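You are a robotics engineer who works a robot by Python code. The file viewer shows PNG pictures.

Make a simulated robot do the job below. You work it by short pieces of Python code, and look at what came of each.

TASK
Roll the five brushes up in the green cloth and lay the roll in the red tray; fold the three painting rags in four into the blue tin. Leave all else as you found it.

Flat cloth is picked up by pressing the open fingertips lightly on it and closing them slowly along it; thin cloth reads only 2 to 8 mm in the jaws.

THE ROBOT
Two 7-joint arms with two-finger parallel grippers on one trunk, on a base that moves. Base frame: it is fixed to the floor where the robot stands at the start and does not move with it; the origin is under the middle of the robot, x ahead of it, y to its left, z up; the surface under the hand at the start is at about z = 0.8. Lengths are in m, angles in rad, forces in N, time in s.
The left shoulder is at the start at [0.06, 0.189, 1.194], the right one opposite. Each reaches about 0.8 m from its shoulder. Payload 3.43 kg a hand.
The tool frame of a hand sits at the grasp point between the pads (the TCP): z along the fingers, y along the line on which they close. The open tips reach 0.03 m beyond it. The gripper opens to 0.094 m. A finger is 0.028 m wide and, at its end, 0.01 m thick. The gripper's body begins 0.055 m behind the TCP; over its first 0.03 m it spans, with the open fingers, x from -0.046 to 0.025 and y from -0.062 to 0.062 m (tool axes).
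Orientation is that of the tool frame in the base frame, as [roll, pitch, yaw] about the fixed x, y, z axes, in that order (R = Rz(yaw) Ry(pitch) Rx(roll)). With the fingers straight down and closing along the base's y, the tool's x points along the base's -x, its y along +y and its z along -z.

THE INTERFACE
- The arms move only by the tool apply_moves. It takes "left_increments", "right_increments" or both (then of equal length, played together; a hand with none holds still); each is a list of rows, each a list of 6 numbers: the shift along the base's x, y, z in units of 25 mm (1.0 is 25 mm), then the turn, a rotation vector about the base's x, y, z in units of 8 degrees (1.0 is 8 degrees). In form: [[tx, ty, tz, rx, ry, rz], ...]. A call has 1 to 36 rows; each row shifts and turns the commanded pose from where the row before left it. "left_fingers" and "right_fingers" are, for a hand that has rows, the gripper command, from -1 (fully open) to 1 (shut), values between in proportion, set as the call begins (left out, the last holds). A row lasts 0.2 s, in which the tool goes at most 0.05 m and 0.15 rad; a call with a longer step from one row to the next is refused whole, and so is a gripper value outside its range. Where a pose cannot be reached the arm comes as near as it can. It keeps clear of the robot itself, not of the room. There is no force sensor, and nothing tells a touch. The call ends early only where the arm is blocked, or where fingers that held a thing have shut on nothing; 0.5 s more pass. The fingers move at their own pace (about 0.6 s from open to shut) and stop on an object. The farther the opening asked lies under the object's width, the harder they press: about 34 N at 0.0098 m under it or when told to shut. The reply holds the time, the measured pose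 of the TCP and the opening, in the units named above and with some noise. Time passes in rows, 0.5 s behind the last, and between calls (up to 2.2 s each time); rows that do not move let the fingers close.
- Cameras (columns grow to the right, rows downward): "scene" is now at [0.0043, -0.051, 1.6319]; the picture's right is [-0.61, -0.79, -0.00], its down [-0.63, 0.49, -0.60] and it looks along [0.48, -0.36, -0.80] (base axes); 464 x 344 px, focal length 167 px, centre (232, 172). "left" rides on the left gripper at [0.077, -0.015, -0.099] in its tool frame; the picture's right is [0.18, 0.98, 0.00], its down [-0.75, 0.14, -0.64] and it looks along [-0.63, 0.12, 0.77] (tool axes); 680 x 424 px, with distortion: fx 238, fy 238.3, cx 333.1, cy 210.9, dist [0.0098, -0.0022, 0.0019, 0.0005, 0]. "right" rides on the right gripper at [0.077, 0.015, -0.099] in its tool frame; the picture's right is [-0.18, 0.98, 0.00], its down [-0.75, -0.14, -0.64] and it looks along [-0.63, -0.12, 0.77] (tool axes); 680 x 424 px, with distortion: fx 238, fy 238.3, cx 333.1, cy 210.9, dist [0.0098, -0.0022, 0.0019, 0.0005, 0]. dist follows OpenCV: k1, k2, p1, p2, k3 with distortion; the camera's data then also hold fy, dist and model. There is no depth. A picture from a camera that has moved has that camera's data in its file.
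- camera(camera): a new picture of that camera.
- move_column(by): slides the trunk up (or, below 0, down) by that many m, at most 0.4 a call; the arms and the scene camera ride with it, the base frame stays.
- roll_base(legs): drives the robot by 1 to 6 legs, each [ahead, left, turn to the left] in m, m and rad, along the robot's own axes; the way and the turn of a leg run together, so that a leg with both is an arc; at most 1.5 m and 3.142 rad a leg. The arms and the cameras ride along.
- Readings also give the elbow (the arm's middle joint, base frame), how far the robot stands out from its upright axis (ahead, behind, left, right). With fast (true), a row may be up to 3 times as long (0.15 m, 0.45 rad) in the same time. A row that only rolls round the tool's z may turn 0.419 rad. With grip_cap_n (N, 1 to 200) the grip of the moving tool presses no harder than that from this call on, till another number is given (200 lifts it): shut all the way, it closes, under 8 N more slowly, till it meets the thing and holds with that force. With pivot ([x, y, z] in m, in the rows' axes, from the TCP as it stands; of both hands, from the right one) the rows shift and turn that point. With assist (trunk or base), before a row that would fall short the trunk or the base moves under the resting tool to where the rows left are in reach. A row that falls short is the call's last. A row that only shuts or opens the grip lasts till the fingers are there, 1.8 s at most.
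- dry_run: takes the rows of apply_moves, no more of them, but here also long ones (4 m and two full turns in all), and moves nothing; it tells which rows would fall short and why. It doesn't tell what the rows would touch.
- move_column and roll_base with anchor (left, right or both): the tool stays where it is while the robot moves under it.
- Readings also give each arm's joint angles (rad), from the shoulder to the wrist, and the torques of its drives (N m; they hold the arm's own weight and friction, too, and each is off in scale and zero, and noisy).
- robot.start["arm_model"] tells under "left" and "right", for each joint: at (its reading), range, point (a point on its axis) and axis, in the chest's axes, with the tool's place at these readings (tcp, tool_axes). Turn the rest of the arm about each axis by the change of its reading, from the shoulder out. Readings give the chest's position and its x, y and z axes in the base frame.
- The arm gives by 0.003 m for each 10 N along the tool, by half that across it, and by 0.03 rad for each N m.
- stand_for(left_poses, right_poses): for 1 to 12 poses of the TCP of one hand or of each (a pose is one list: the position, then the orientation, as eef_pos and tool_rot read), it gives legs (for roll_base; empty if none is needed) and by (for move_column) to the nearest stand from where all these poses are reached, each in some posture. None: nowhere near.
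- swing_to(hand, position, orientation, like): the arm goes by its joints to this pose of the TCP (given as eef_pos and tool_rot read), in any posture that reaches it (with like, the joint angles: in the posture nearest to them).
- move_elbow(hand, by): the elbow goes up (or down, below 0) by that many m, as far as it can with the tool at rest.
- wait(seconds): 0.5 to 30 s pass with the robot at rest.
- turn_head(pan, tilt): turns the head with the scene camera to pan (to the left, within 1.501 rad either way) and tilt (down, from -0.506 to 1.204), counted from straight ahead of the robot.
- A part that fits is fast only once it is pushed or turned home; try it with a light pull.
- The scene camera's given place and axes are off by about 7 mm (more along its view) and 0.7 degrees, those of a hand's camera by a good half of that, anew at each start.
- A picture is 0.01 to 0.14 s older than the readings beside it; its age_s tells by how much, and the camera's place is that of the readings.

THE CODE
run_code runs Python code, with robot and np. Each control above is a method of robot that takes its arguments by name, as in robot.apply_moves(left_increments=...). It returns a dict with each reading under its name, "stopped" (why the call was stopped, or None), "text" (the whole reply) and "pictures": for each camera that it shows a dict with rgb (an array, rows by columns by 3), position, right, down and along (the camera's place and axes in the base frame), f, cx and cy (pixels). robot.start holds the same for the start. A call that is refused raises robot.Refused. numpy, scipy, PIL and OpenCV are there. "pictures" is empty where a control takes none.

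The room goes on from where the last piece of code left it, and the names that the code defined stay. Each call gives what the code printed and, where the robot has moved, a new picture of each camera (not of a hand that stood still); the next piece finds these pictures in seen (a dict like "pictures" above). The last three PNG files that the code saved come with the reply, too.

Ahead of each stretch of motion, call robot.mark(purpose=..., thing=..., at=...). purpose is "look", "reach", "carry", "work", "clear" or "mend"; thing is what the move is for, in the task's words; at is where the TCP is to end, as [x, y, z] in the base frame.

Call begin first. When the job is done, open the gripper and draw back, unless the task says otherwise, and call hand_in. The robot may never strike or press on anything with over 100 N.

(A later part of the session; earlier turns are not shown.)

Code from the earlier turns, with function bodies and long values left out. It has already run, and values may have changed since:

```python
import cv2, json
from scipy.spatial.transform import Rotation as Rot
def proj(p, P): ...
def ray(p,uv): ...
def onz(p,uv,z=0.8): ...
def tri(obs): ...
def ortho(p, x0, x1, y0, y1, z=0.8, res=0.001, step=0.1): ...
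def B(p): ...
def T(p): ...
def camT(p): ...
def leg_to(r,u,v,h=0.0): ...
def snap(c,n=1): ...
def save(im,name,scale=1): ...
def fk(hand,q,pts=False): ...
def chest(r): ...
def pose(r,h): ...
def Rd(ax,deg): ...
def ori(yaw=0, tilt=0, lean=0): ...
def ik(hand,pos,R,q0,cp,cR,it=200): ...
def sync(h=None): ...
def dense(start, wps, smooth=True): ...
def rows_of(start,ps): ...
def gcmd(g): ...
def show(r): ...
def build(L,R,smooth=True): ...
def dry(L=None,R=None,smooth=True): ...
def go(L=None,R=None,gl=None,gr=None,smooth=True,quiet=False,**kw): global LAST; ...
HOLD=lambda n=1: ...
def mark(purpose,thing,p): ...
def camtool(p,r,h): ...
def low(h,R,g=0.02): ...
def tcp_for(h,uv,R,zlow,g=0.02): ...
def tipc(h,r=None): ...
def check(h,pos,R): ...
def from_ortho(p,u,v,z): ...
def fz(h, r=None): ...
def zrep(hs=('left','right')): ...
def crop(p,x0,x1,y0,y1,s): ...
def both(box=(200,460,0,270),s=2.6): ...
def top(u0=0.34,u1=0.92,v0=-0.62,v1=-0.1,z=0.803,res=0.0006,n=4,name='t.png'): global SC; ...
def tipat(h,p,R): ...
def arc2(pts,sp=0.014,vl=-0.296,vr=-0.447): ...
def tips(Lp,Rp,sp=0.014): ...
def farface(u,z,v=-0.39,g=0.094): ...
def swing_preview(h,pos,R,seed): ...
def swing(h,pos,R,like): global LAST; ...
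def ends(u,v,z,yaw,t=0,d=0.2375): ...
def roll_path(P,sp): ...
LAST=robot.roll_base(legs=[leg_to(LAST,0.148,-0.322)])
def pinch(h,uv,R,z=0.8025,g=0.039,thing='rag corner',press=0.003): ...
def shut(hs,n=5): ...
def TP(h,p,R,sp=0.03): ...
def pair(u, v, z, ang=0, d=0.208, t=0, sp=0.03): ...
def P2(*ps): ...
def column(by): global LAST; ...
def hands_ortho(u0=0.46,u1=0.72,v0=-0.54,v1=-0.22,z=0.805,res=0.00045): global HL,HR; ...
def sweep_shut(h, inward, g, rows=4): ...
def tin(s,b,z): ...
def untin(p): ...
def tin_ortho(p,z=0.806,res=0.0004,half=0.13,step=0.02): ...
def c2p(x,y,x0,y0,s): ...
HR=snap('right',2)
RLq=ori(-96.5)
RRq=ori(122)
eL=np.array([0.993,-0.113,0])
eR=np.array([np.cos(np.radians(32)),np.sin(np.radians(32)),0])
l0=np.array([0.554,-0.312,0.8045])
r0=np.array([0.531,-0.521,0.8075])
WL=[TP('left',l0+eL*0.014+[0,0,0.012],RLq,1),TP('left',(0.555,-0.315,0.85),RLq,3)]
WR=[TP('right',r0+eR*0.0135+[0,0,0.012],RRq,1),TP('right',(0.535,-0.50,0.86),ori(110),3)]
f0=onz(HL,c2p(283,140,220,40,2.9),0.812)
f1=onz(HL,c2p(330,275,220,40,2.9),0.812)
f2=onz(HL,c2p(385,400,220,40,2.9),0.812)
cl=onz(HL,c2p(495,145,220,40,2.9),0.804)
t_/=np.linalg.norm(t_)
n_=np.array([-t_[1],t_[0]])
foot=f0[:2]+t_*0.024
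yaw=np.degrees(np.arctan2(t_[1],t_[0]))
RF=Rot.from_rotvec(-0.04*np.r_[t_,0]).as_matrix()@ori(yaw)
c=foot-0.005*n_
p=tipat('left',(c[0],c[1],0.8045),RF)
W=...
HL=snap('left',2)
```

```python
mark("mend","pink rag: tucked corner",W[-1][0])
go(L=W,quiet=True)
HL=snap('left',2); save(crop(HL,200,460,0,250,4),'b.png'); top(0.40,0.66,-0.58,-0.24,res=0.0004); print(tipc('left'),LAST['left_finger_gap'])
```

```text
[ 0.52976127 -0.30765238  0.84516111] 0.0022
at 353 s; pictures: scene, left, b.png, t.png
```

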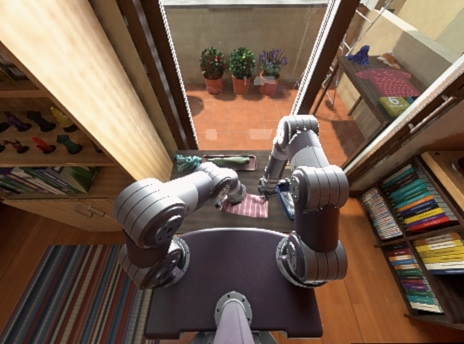

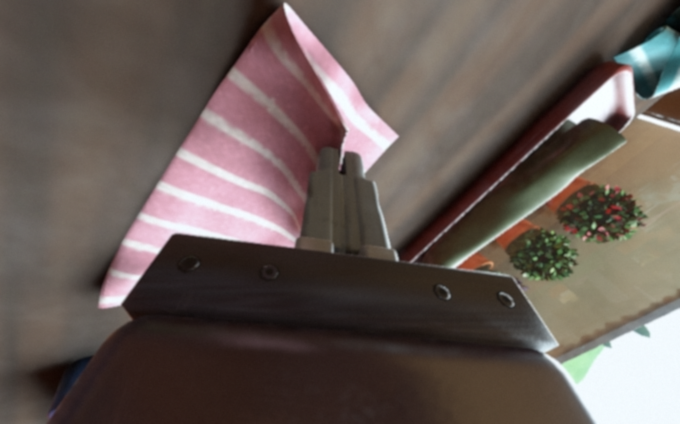

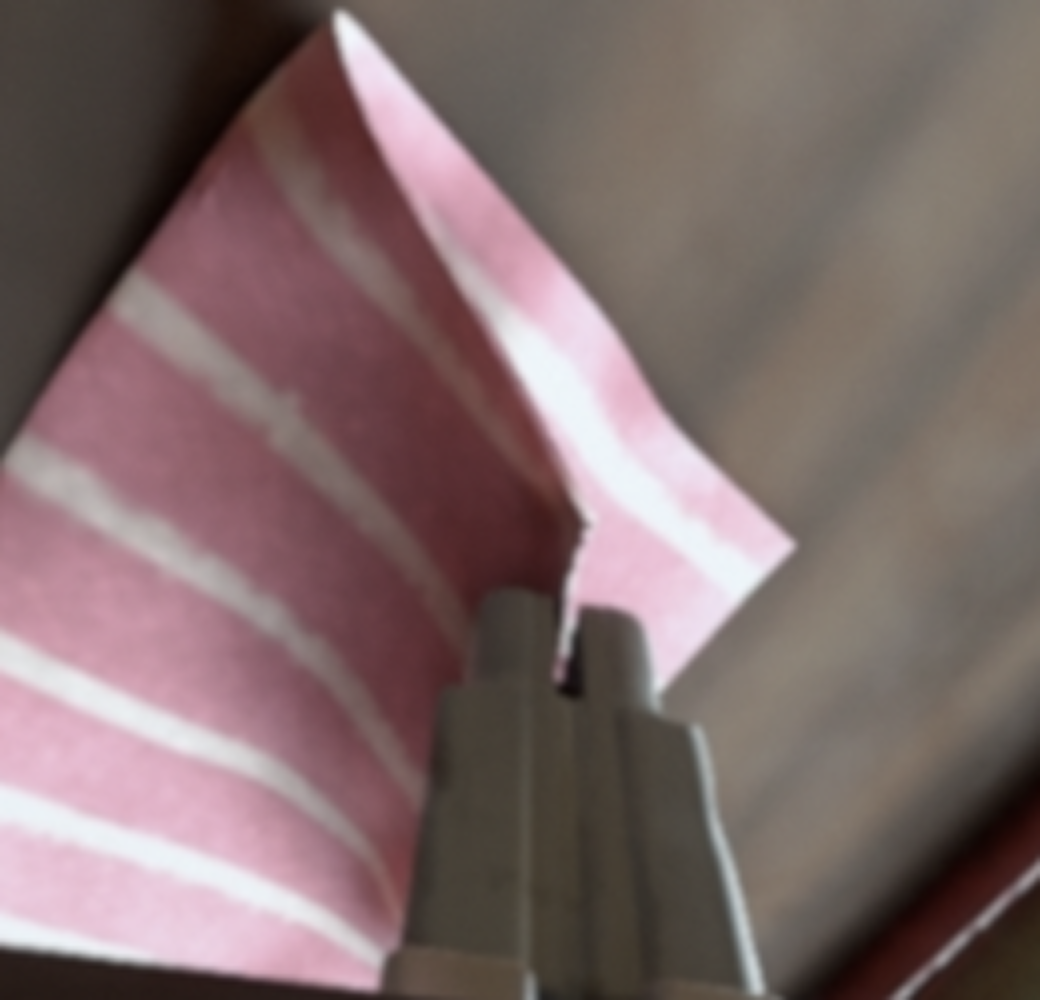

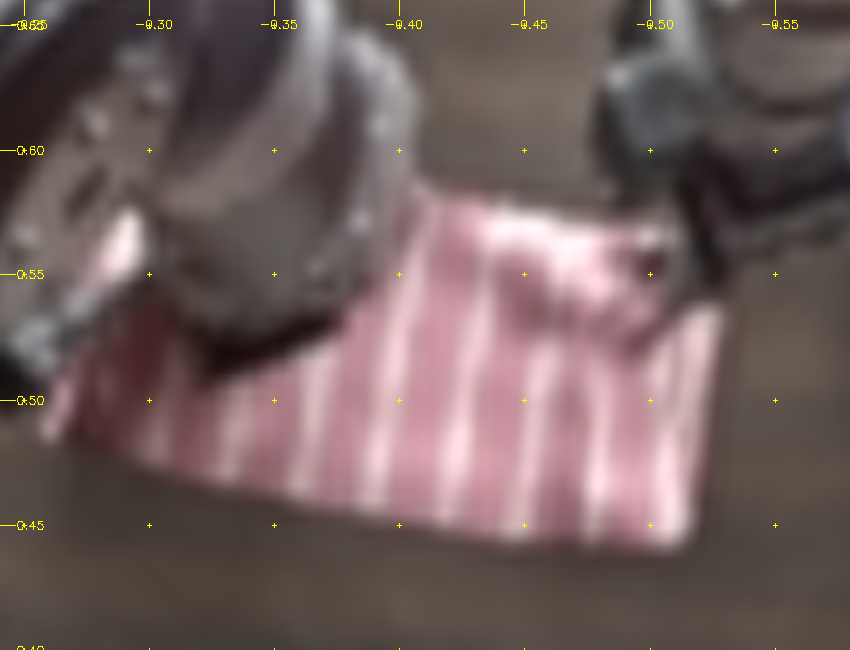

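```python
def RFt(a): return Rot.from_rotvec(np.radians(a)*np.r_[t_,0]).as_matrix()@ori(yaw)
def fp(k,z): q=foot+k*n_; return (q[0],q[1],z)
W=[TP('left',fp(-0.012,0.842),RFt(30),2),TP('left',fp(-0.022,0.826),RFt(30),2),TP('left',fp(-0.036,0.815),RFt(25),2)]
dry(L=W)
mark("mend","pink rag: tucked corner",W[-1][0])
go(L=W)
HL=snap('left',2); save(crop(HL,200,460,0,250,4),'b.png'); print(tipc('left'),LAST['left_finger_gap'])
```

```text
6 every row is in reach
t=354.4 stop=None
 left p=[ 0.5066 -0.3241  0.8399] err=[-1.4  0.1  1.6] rot_err=0.004 gap=0.0022 q=[-0.79  0.6   1.47  0.84 -1.42  0.41  1.  ]
 right p=[ 0.5316 -0.4961  0.8906] err=[-2.1 -1.3  2.3] rot_err=0.007 gap=0.0302 q=[-0.06  0.82  0.52  1.76  0.07  0.03 -1.94]
[ 0.51514312 -0.31450509  0.8166239 ] 0.0022
at 354 s; pictures: scene, left, b.png
```

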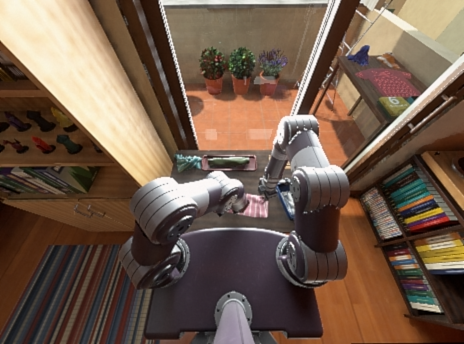

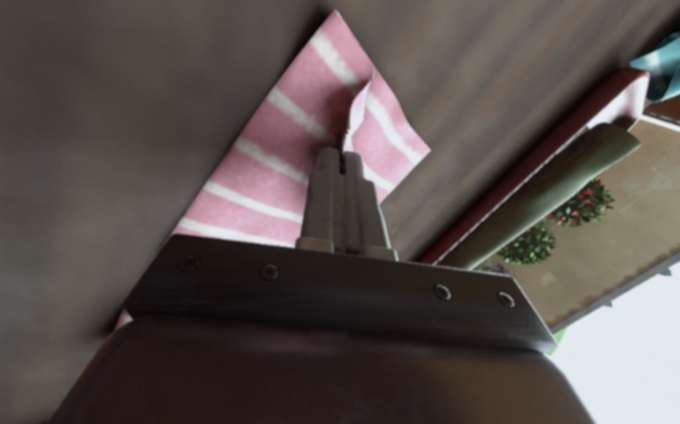

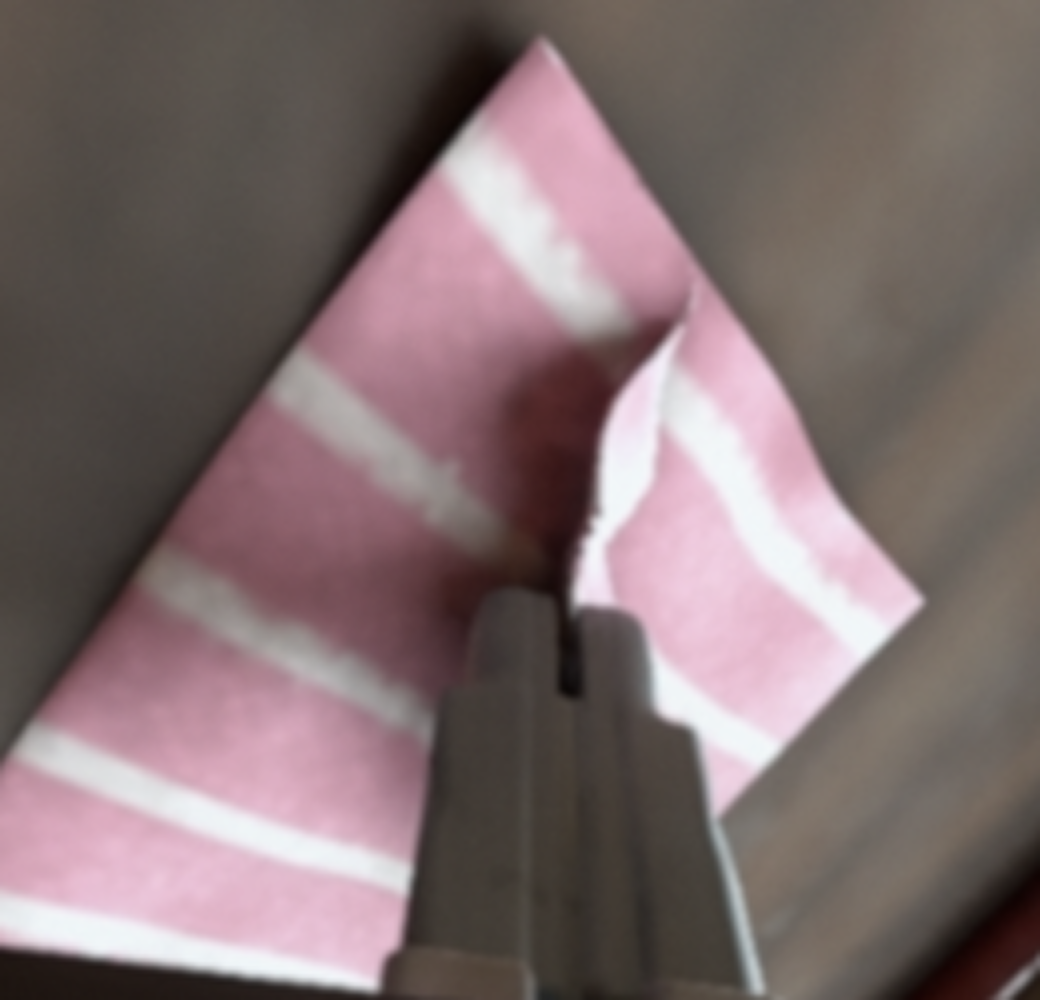

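```python
tp=tipc('left')
im=crop(HL,200,460,0,250,4).copy()
for k in (-0.02,-0.01,0,0.01,0.02,0.03):
    q=np.r_[tp[:2]+k*n_,0.806]; uv=proj(HL,q); x,y=(uv-[200,0]+0.5)*4
    cv2.circle(im,(int(x),int(y)),4,(0,255,0),-1); cv2.putText(im,'%.2f'%k,(int(x)-10,int(y)-8),0,0.45,(0,255,0),1)
HR=snap('right',2)
save(np.hstack([im,cv2.resize(crop(HR,200,460,60,310,4),(1040,1000))]),'b.png',0.7)
save(ortho(HL,0.44,0.62,-0.40,-0.24,z=0.805,res=0.00025,step=0.02),'c.png')
```

```text
at 354 s; pictures: b.png, c.png
```

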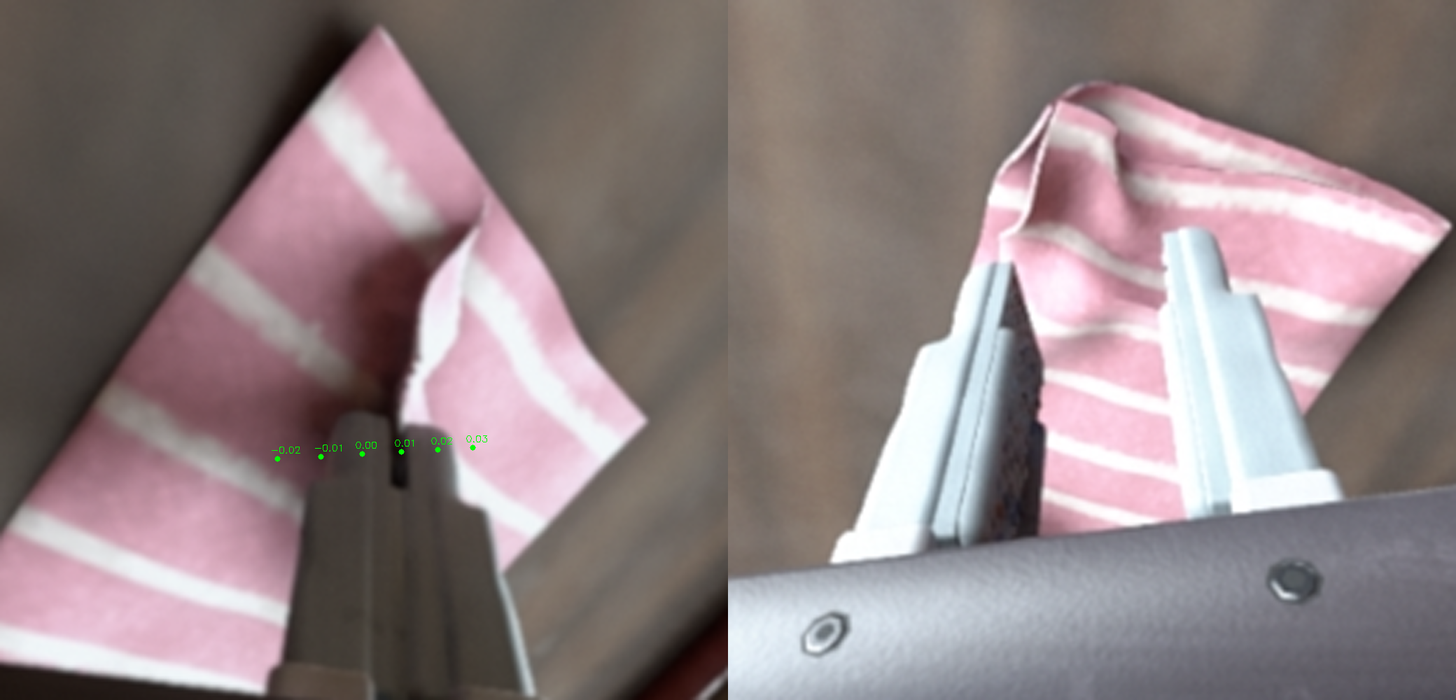

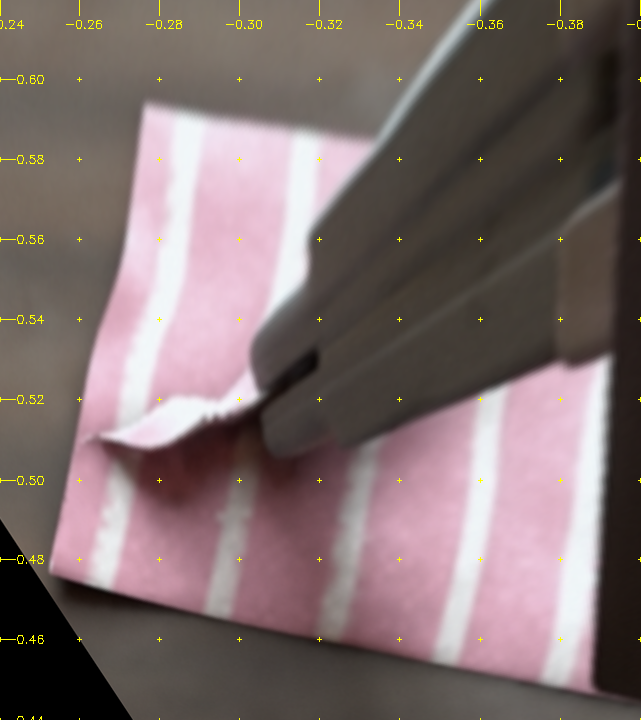

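```python
q0=np.array([0.535,-0.309]); 
W=[TP('left',(0.524,-0.312,0.811),RFt(14),2),TP('left',(q0[0],q0[1],0.809),RFt(0),3),TP('left',(q0[0],q0[1],0.8048),RFt(-1),1)]
dry(L=W); mark("mend","pink rag: tucked corner",W[-1][0])
go(L=W); zrep(['left'])
for g in (0.017,0.032):
    q=q0+n_*(g-0.002)/2
    go(L=[TP('left',(q[0],q[1],0.805),RFt(-1),1)],gl=g,quiet=True,smooth=False); zrep(['left'])
HL=snap('left',2); save(crop(HL,200,460,0,250,4),'b.png'); save(ortho(HL,0.44,0.62,-0.40,-0.24,z=0.805,res=0.00025,step=0.02),'c.png')
```

```text
6 every row is in reach
t=356.3 stop=None
 left p=[ 0.5343 -0.3131  0.8327] err=[-2.6  1.   1.9] rot_err=0.009 gap=0.0022 q=[-0.49  1.24  0.14  1.66  0.08  0.1  -0.75]
 right p=[ 0.5314 -0.4961  0.8906] err=[-2.3 -1.3  2.3] rot_err=0.007 gap=0.0302 q=[-0.06  0.83  0.52  1.76  0.07  0.02 -1.94]
left low cmd 0.8045 meas 0.8064 (array([-0.37, -0.22, -0.06]), array([-9.96, -4.42,  0.06]))
left low cmd 0.8047 meas 0.8056 (array([-0.38, -0.23, -0.06]), array([-11.75,  -5.65,  -0.74]))
left low cmd 0.8047 meas 0.8059 (array([-0.38, -0.23, -0.07]), array([-11.83,  -5.92,  -0.47]))
at 358 s; pictures: scene, left, b.png, c.png
```

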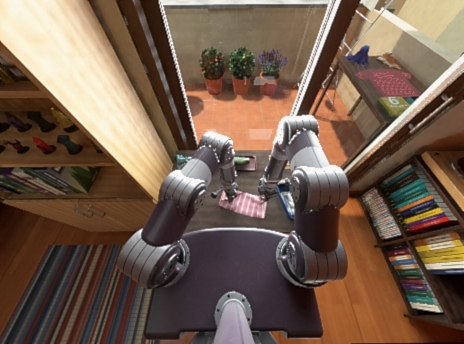

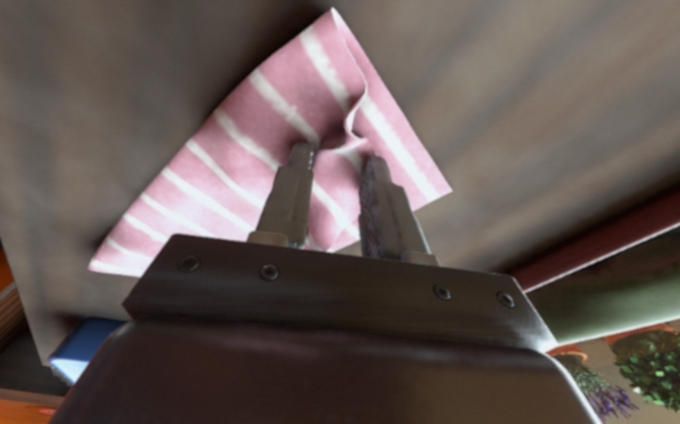

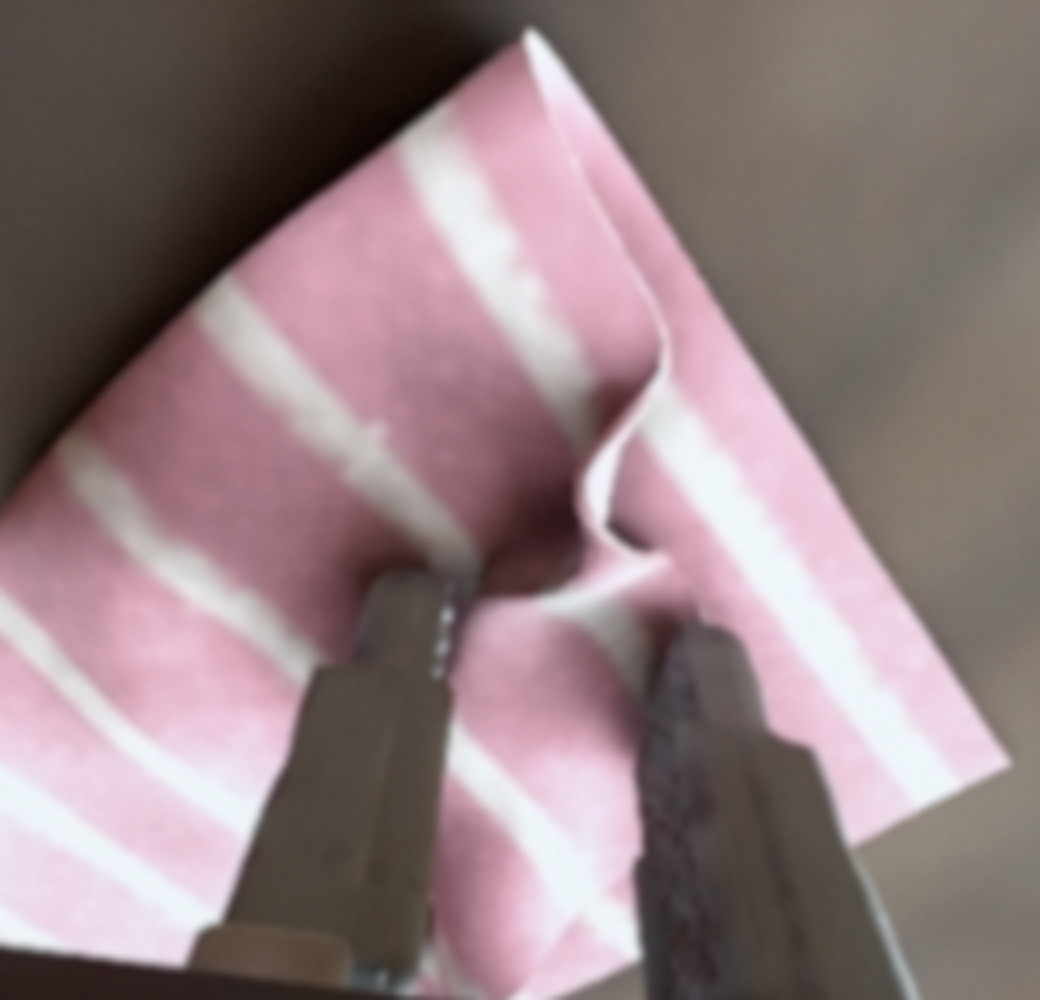

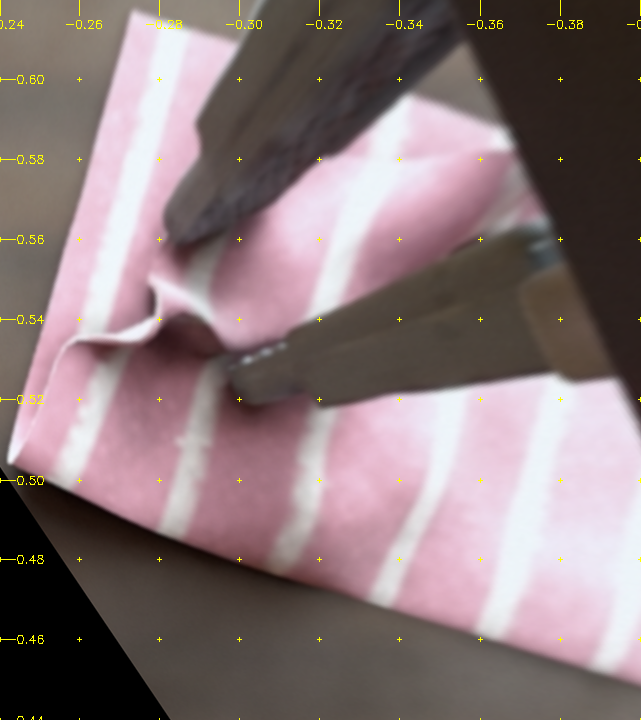

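```python
q=tipc('left')
W=[TP('left',(q[0],q[1],0.82),RFt(0),1),TP('left',(0.56,-0.31,0.855),ori(-80),3)]
mark("clear","pink rag",W[-1][0]); go(L=W,quiet=True)
hands_ortho(0.40,0.64,-0.56,-0.22,res=0.00048)
save(crop(HL,180,460,0,250,4),'b.png'); top(0.40,0.66,-0.58,-0.22,res=0.0004)
```

```text
at 359 s; pictures: scene, left, a.png, b.png, t.png
```

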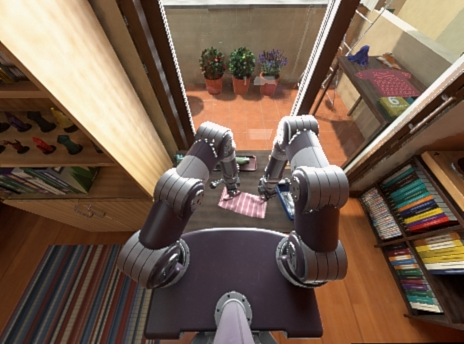

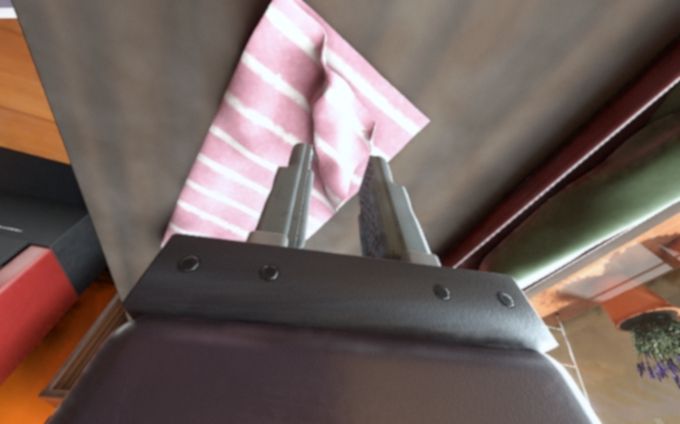

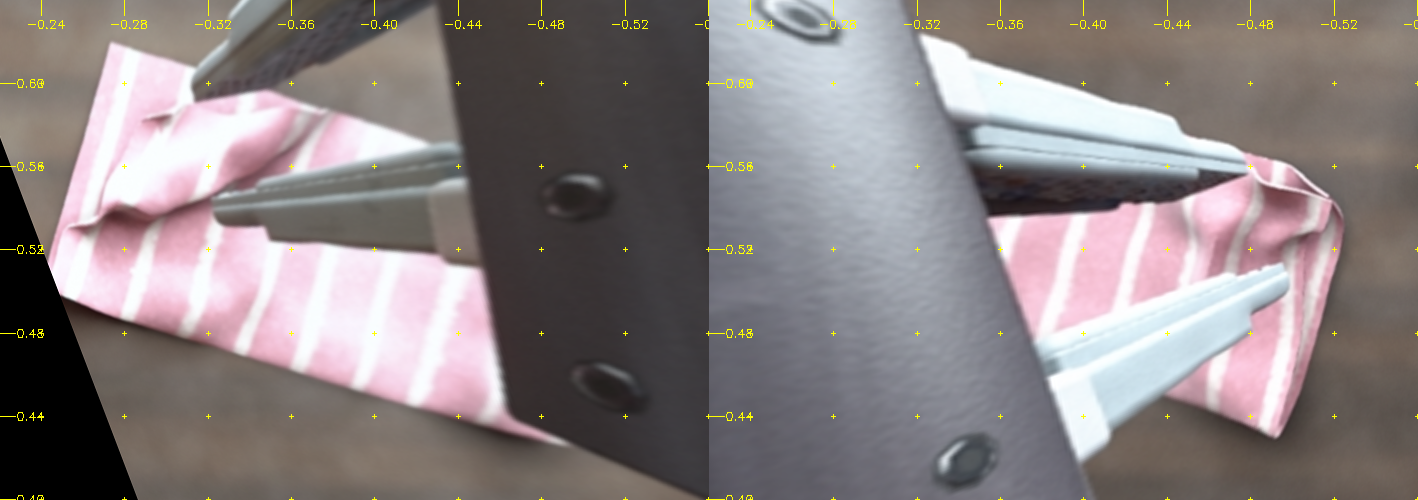

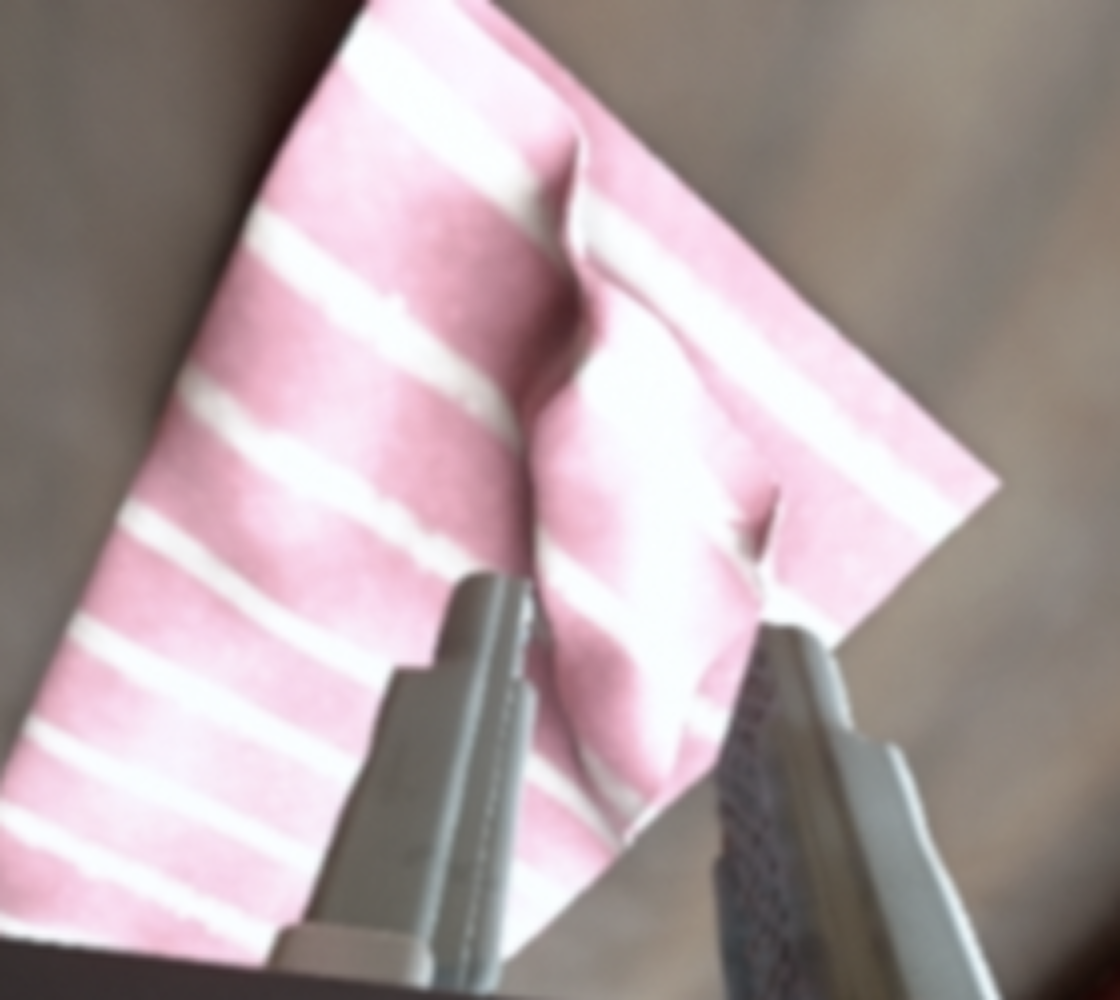

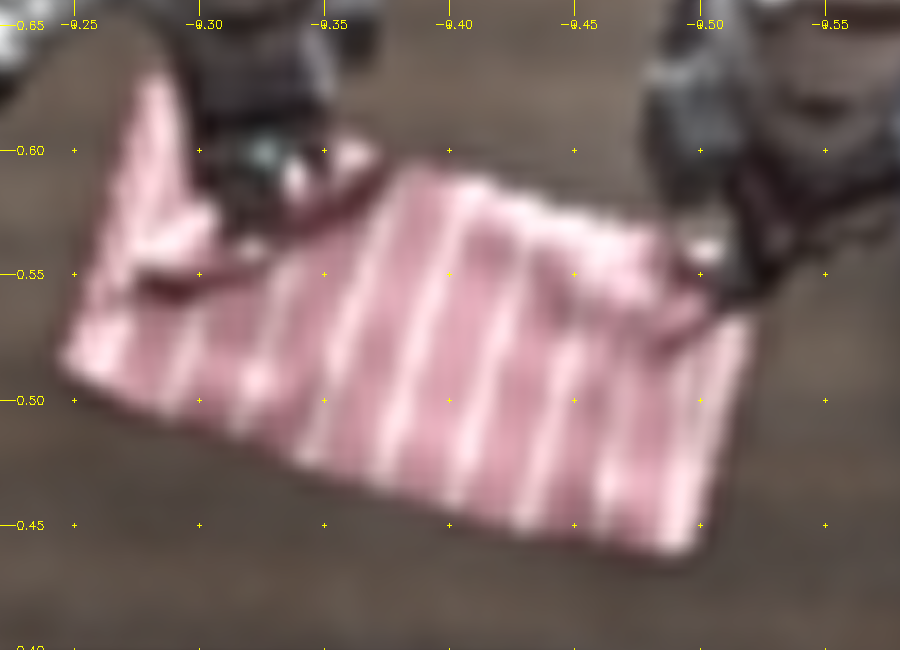

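```python
RE=ori(-16)
WR=[TP('right',(0.51,-0.495,0.87),ori(50),8),TP('right',(0.488,-0.485,0.855),RE,8)]
WL=[TP('left',(0.60,-0.26,0.90),ori(-85),4),TP('left',(0.69,-0.11,0.925),ori(-90,5),8)]
print(check('left',*WL[-1][:2]),check('right',*WR[-1][:2]))
dry(L=WL,R=WR)
```

```text
(array([ 0.04,  1.1 , -0.02,  1.55,  0.01,  0.42, -1.62]), np.float64(0.0)) (array([-0.09,  0.61,  0.93,  1.6 ,  1.16,  0.  , -0.79]), np.float64(0.0))
17 every row is in reach
at 359 s; pictures: scene
```

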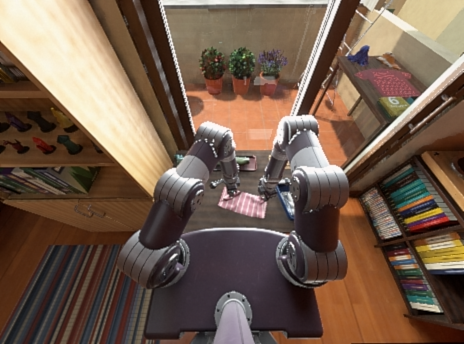

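```python
mark("reach","pink rag: short end",WR[-1][0])
go(L=WL,R=WR,gr=0.044,gl=0.039)
HR=snap('right',3); save(crop(HR,180,480,0,260,3.6),'b.png'); save(ortho(HR,0.40,0.60,-0.56,-0.38,z=0.806,res=0.00025,step=0.02),'c.png')
HL=snap('left',3); save(ortho(HL,0.66,0.9,-0.18,0.08,z=0.81,res=0.0003,step=0.02),'a.png')
```

```text
t=363.6 stop=None
 left p=[ 0.6865 -0.115   0.9507] err=[-0.5  0.5 -0.1] rot_err=0.009 gap=0.0392 q=[ 0.04  1.08  0.02  1.54 -0.    0.42 -1.6 ]
 right p=[ 0.4919 -0.4879  0.8847] err=[-1.  -0.9  1.4] rot_err=0.005 gap=0.0443 q=[-0.1   0.6   0.93  1.61  1.06 -0.   -0.69]
at 364 s; pictures: scene, right, left, b.png, c.png, a.png
```

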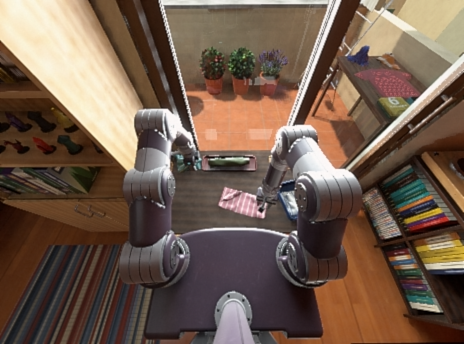

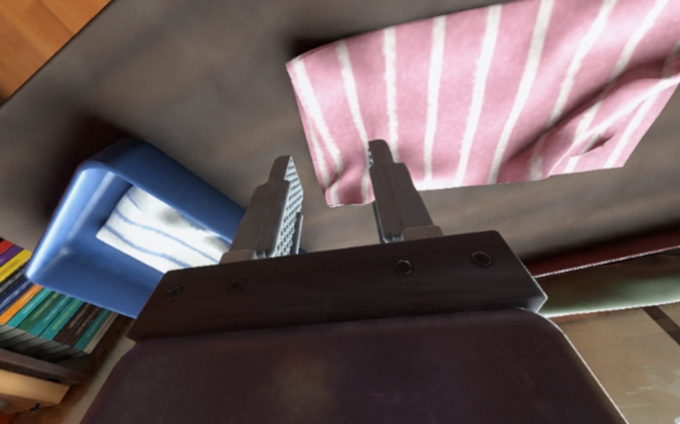

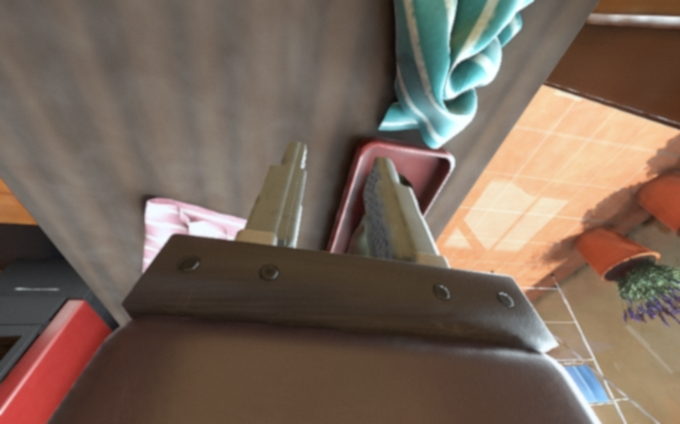

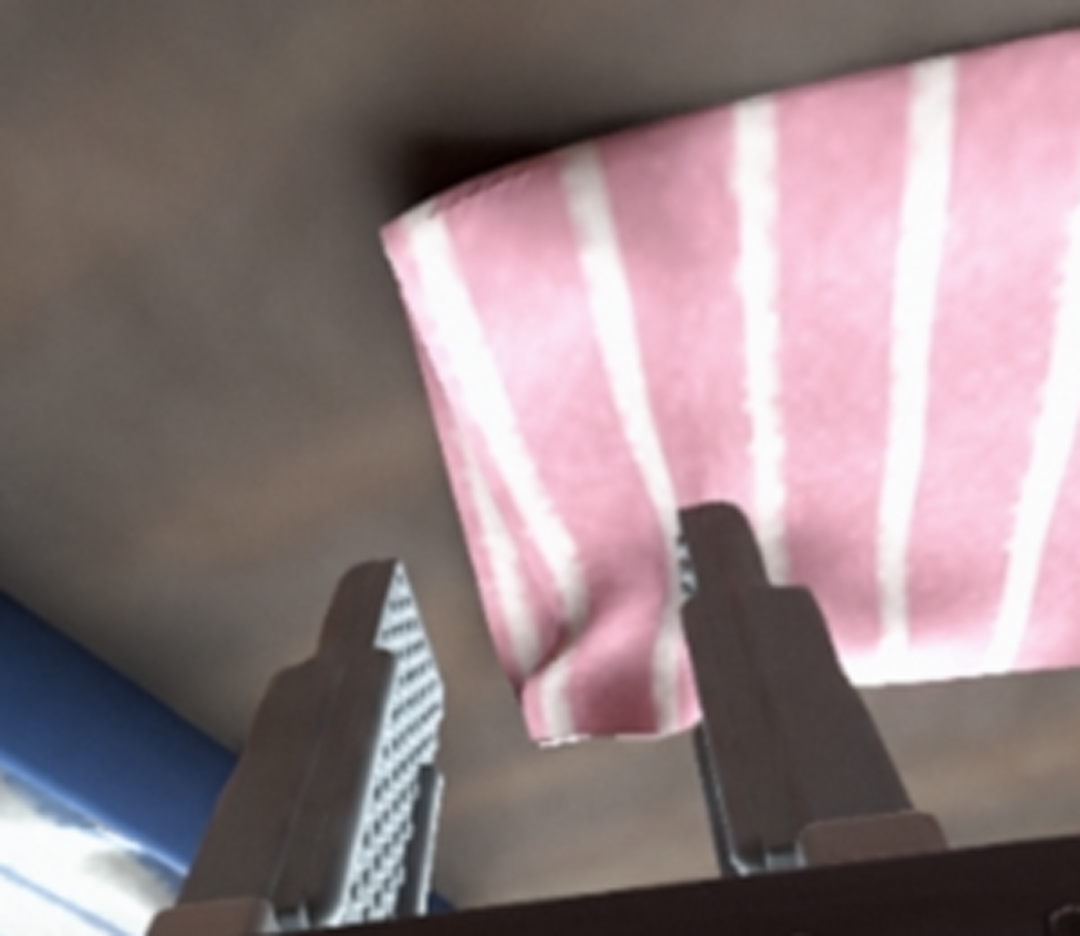

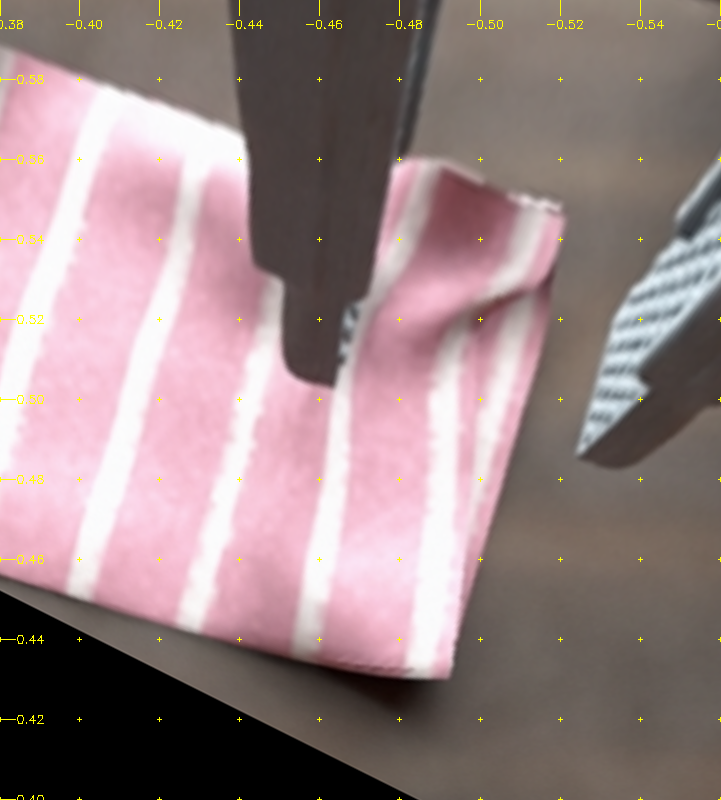

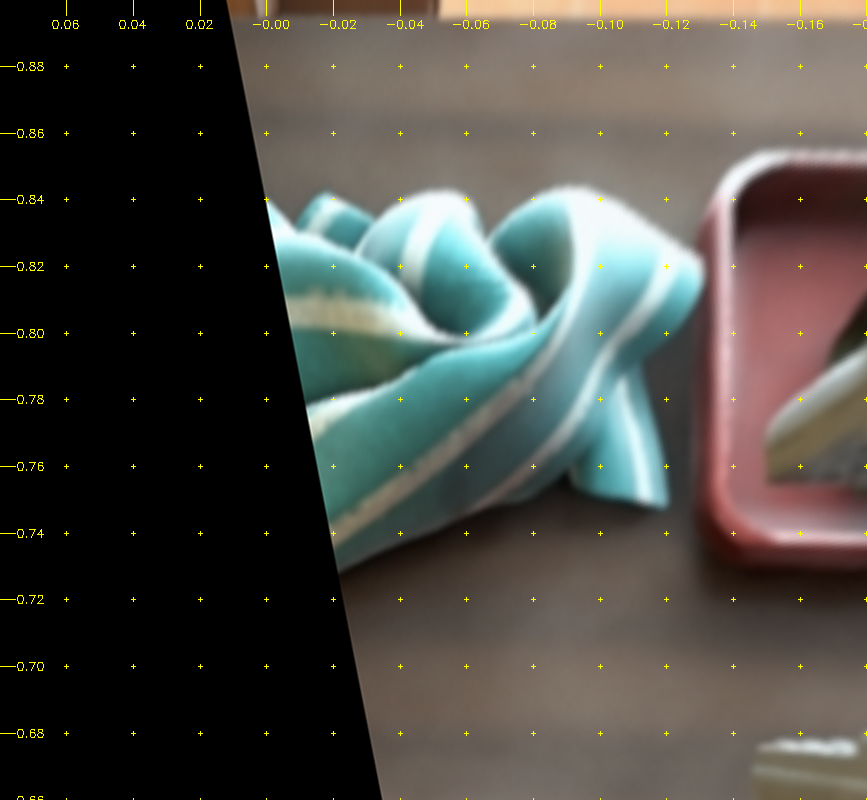

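```python
RE=Rd('z',-14.6)@ori(0,0,1); inw=np.array([0.252,0.968])
c=np.array([0.492,-0.509])+0.0295*inw
p=tcp_for('right',c,RE,0.8025,0.044)
W=[(p+[0,0,0.02],RE,0.016),(p+[0,0,0.007],RE,0.007),(p,RE,0.0035)]
dry(R=W); mark("reach","pink rag: short end",p)
go(R=W); zrep(['right']); print(tipc('right'),c)
HR=snap('right',2); save(crop(HR,200,460,20,260,4),'b.png')
```

```text
8 every row is in reach
t=365.5 stop=None
 left p=[ 0.6863 -0.115   0.9508] err=[-0.8  0.5 -0. ] rot_err=0.009 gap=0.0392 q=[ 0.04  1.08  0.02  1.54 -0.    0.42 -1.6 ]
 right p=[ 0.5026 -0.4839  0.8335] err=[-1.7 -1.   2.2] rot_err=0.008 gap=0.0443 q=[-0.09  0.75  1.02  1.36  1.04  0.01 -0.69]
right low cmd 0.8027 meas 0.8050 (array([-0.3 , -0.19, -0.04]), array([-9.4 , -5.49, -0.62]))
[ 0.49767509 -0.48154855  0.80522046] [ 0.499434 -0.480444]
at 366 s; pictures: scene, right, b.png
```

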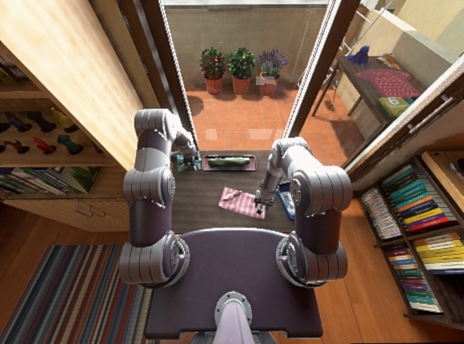

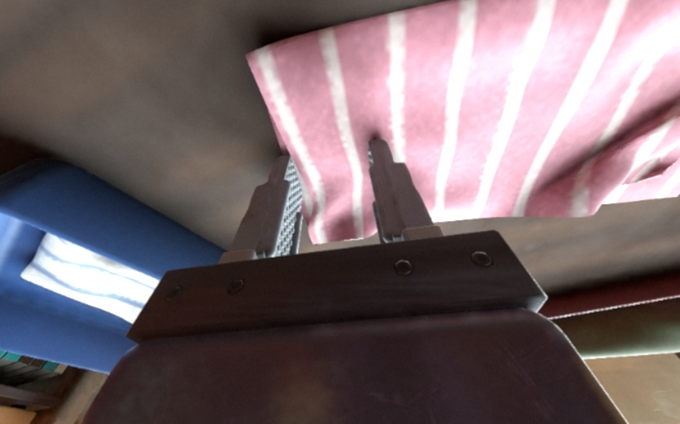

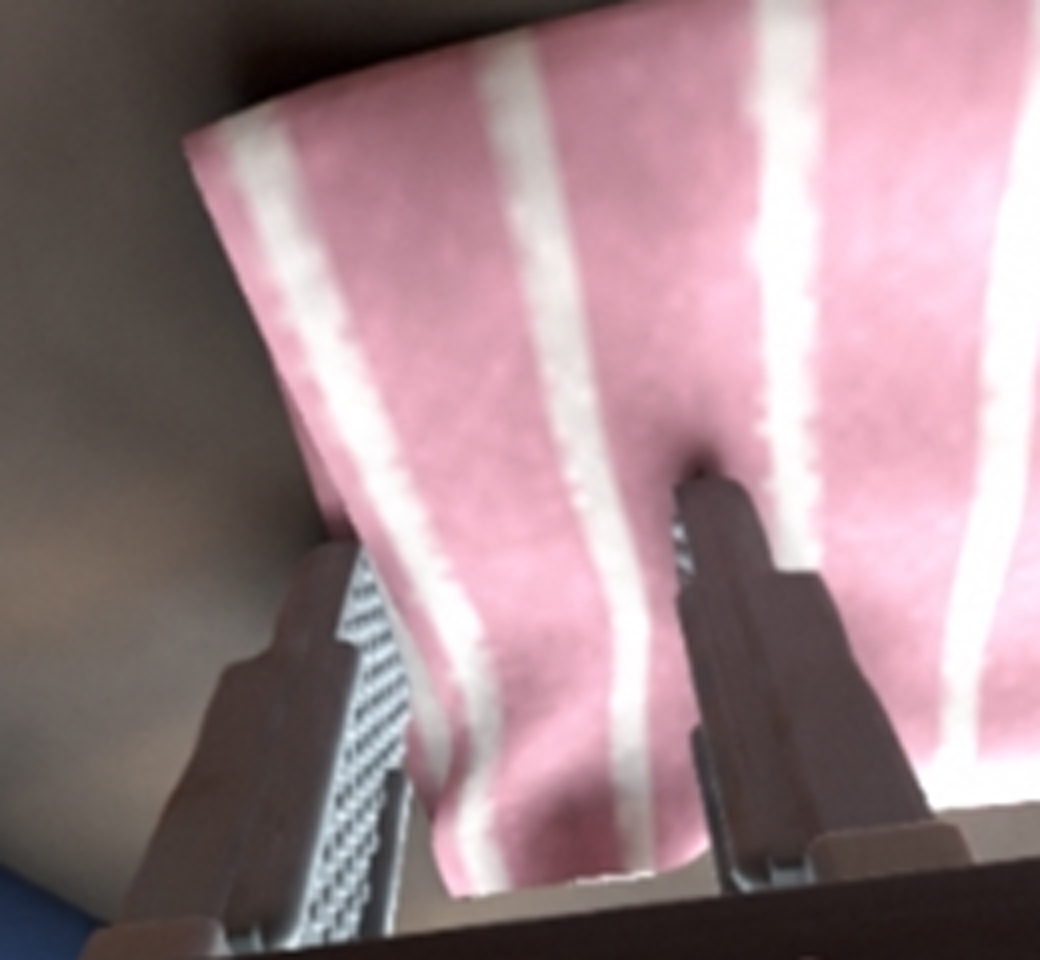

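```python
go(R=[(p+[0,0,-0.001],RE,1)],quiet=True); zrep(['right'])
sweep_shut('right',inw,0.044)
HR=snap('right',2); save(crop(HR,200,460,20,260,4),'b.png')
```

```text
right low cmd 0.8017 meas 0.8049 (array([-0.3 , -0.19, -0.04]), array([-9.21, -5.67, -0.56]))
gap 0.018
t=369.2 stop=None
 left p=[ 0.6862 -0.115   0.9508] err=[-0.9  0.5 -0. ] rot_err=0.009 gap=0.0392 q=[ 0.04  1.08  0.02  1.54 -0.    0.42 -1.6 ]
 right p=[ 0.5081 -0.4622  0.8337] err=[-1.7 -0.7  3.4] rot_err=0.004 gap=0.0040 q=[-0.16  0.8   0.94  1.39  1.06  0.02 -0.65]
at 369 s; pictures: scene, right, b.png
```

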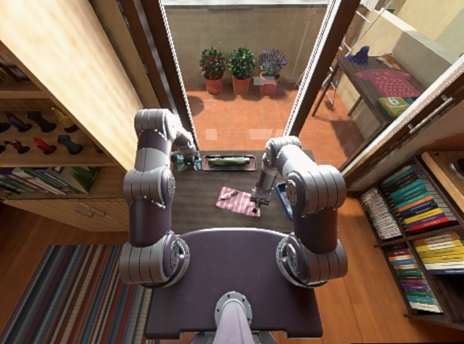

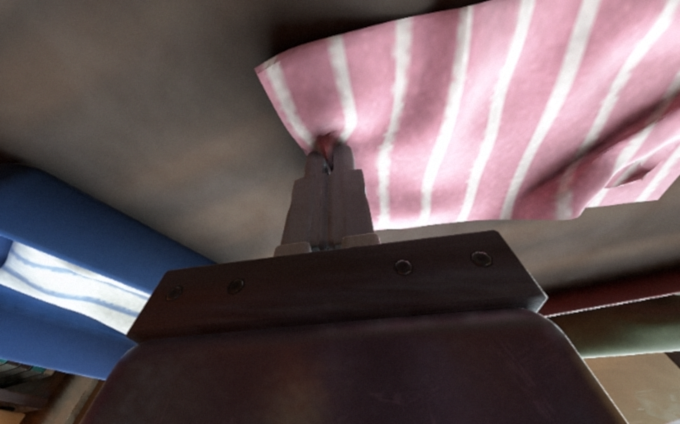

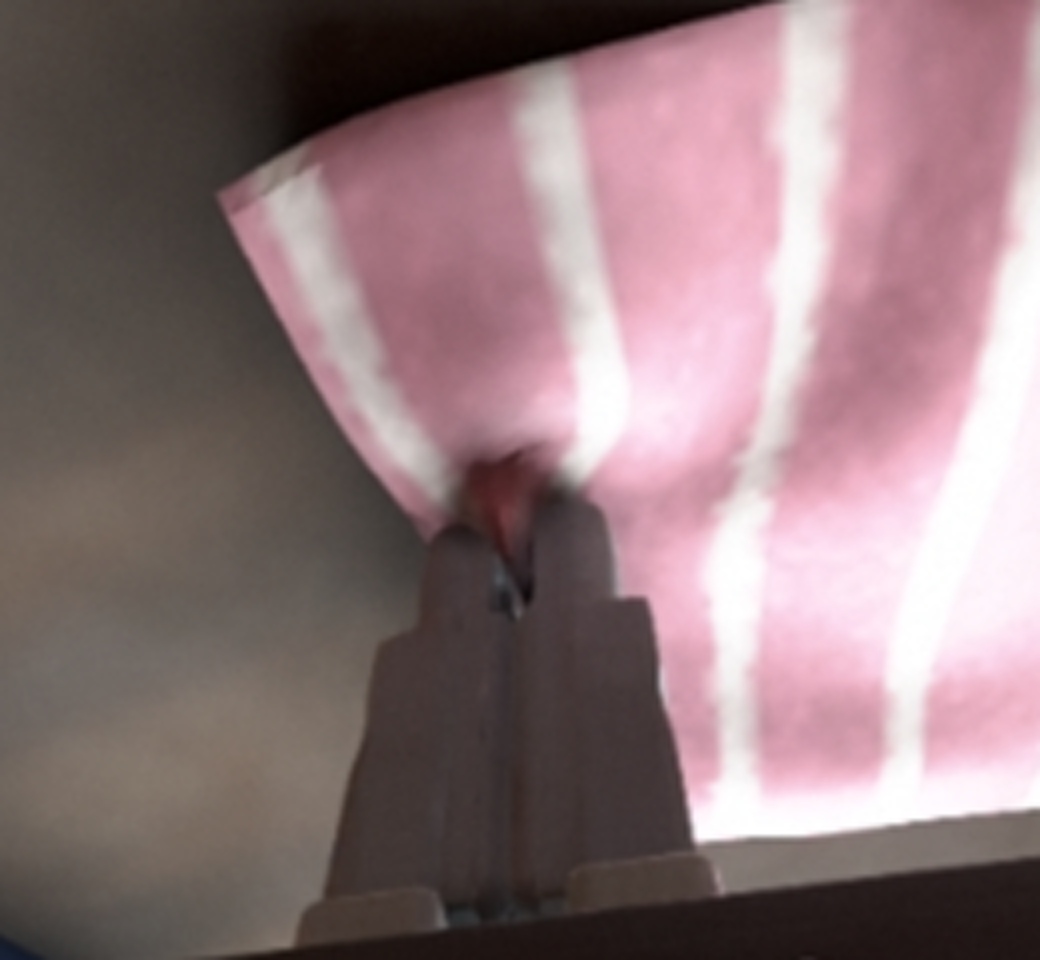

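```python
W=[TP('right',(0.505,-0.457,0.83),ori(-14),0.012),TP('right',(0.53,-0.435,0.94),ori(-5),0.025),TP('right',(0.555,-0.49,1.075),ori(10),0.028)]
dry(R=W); mark("carry","pink rag",W[-1][0])
go(R=W)
ps=snap('scene',4); HR=snap('right',2)
save(crop(ps,230,310,140,225,11),'s.png'); save(crop(HR,200,460,0,260,3.5),'b.png')
```

```text
15 every row is in reach
t=373.4 stop=None
 left p=[ 0.6866 -0.115   0.9506] err=[-0.4  0.5 -0.2] rot_err=0.009 gap=0.0392 q=[ 0.04  1.06  0.05  1.52 -0.    0.42 -1.6 ]
 right p=[ 0.5588 -0.4914  1.1054] err=[-1.6 -1.7  2.1] rot_err=0.006 gap=0.0025 q=[-0.07  0.15  0.63  1.71  0.    0.65 -0.11]
at 376 s; pictures: scene, right, s.png, b.png
```

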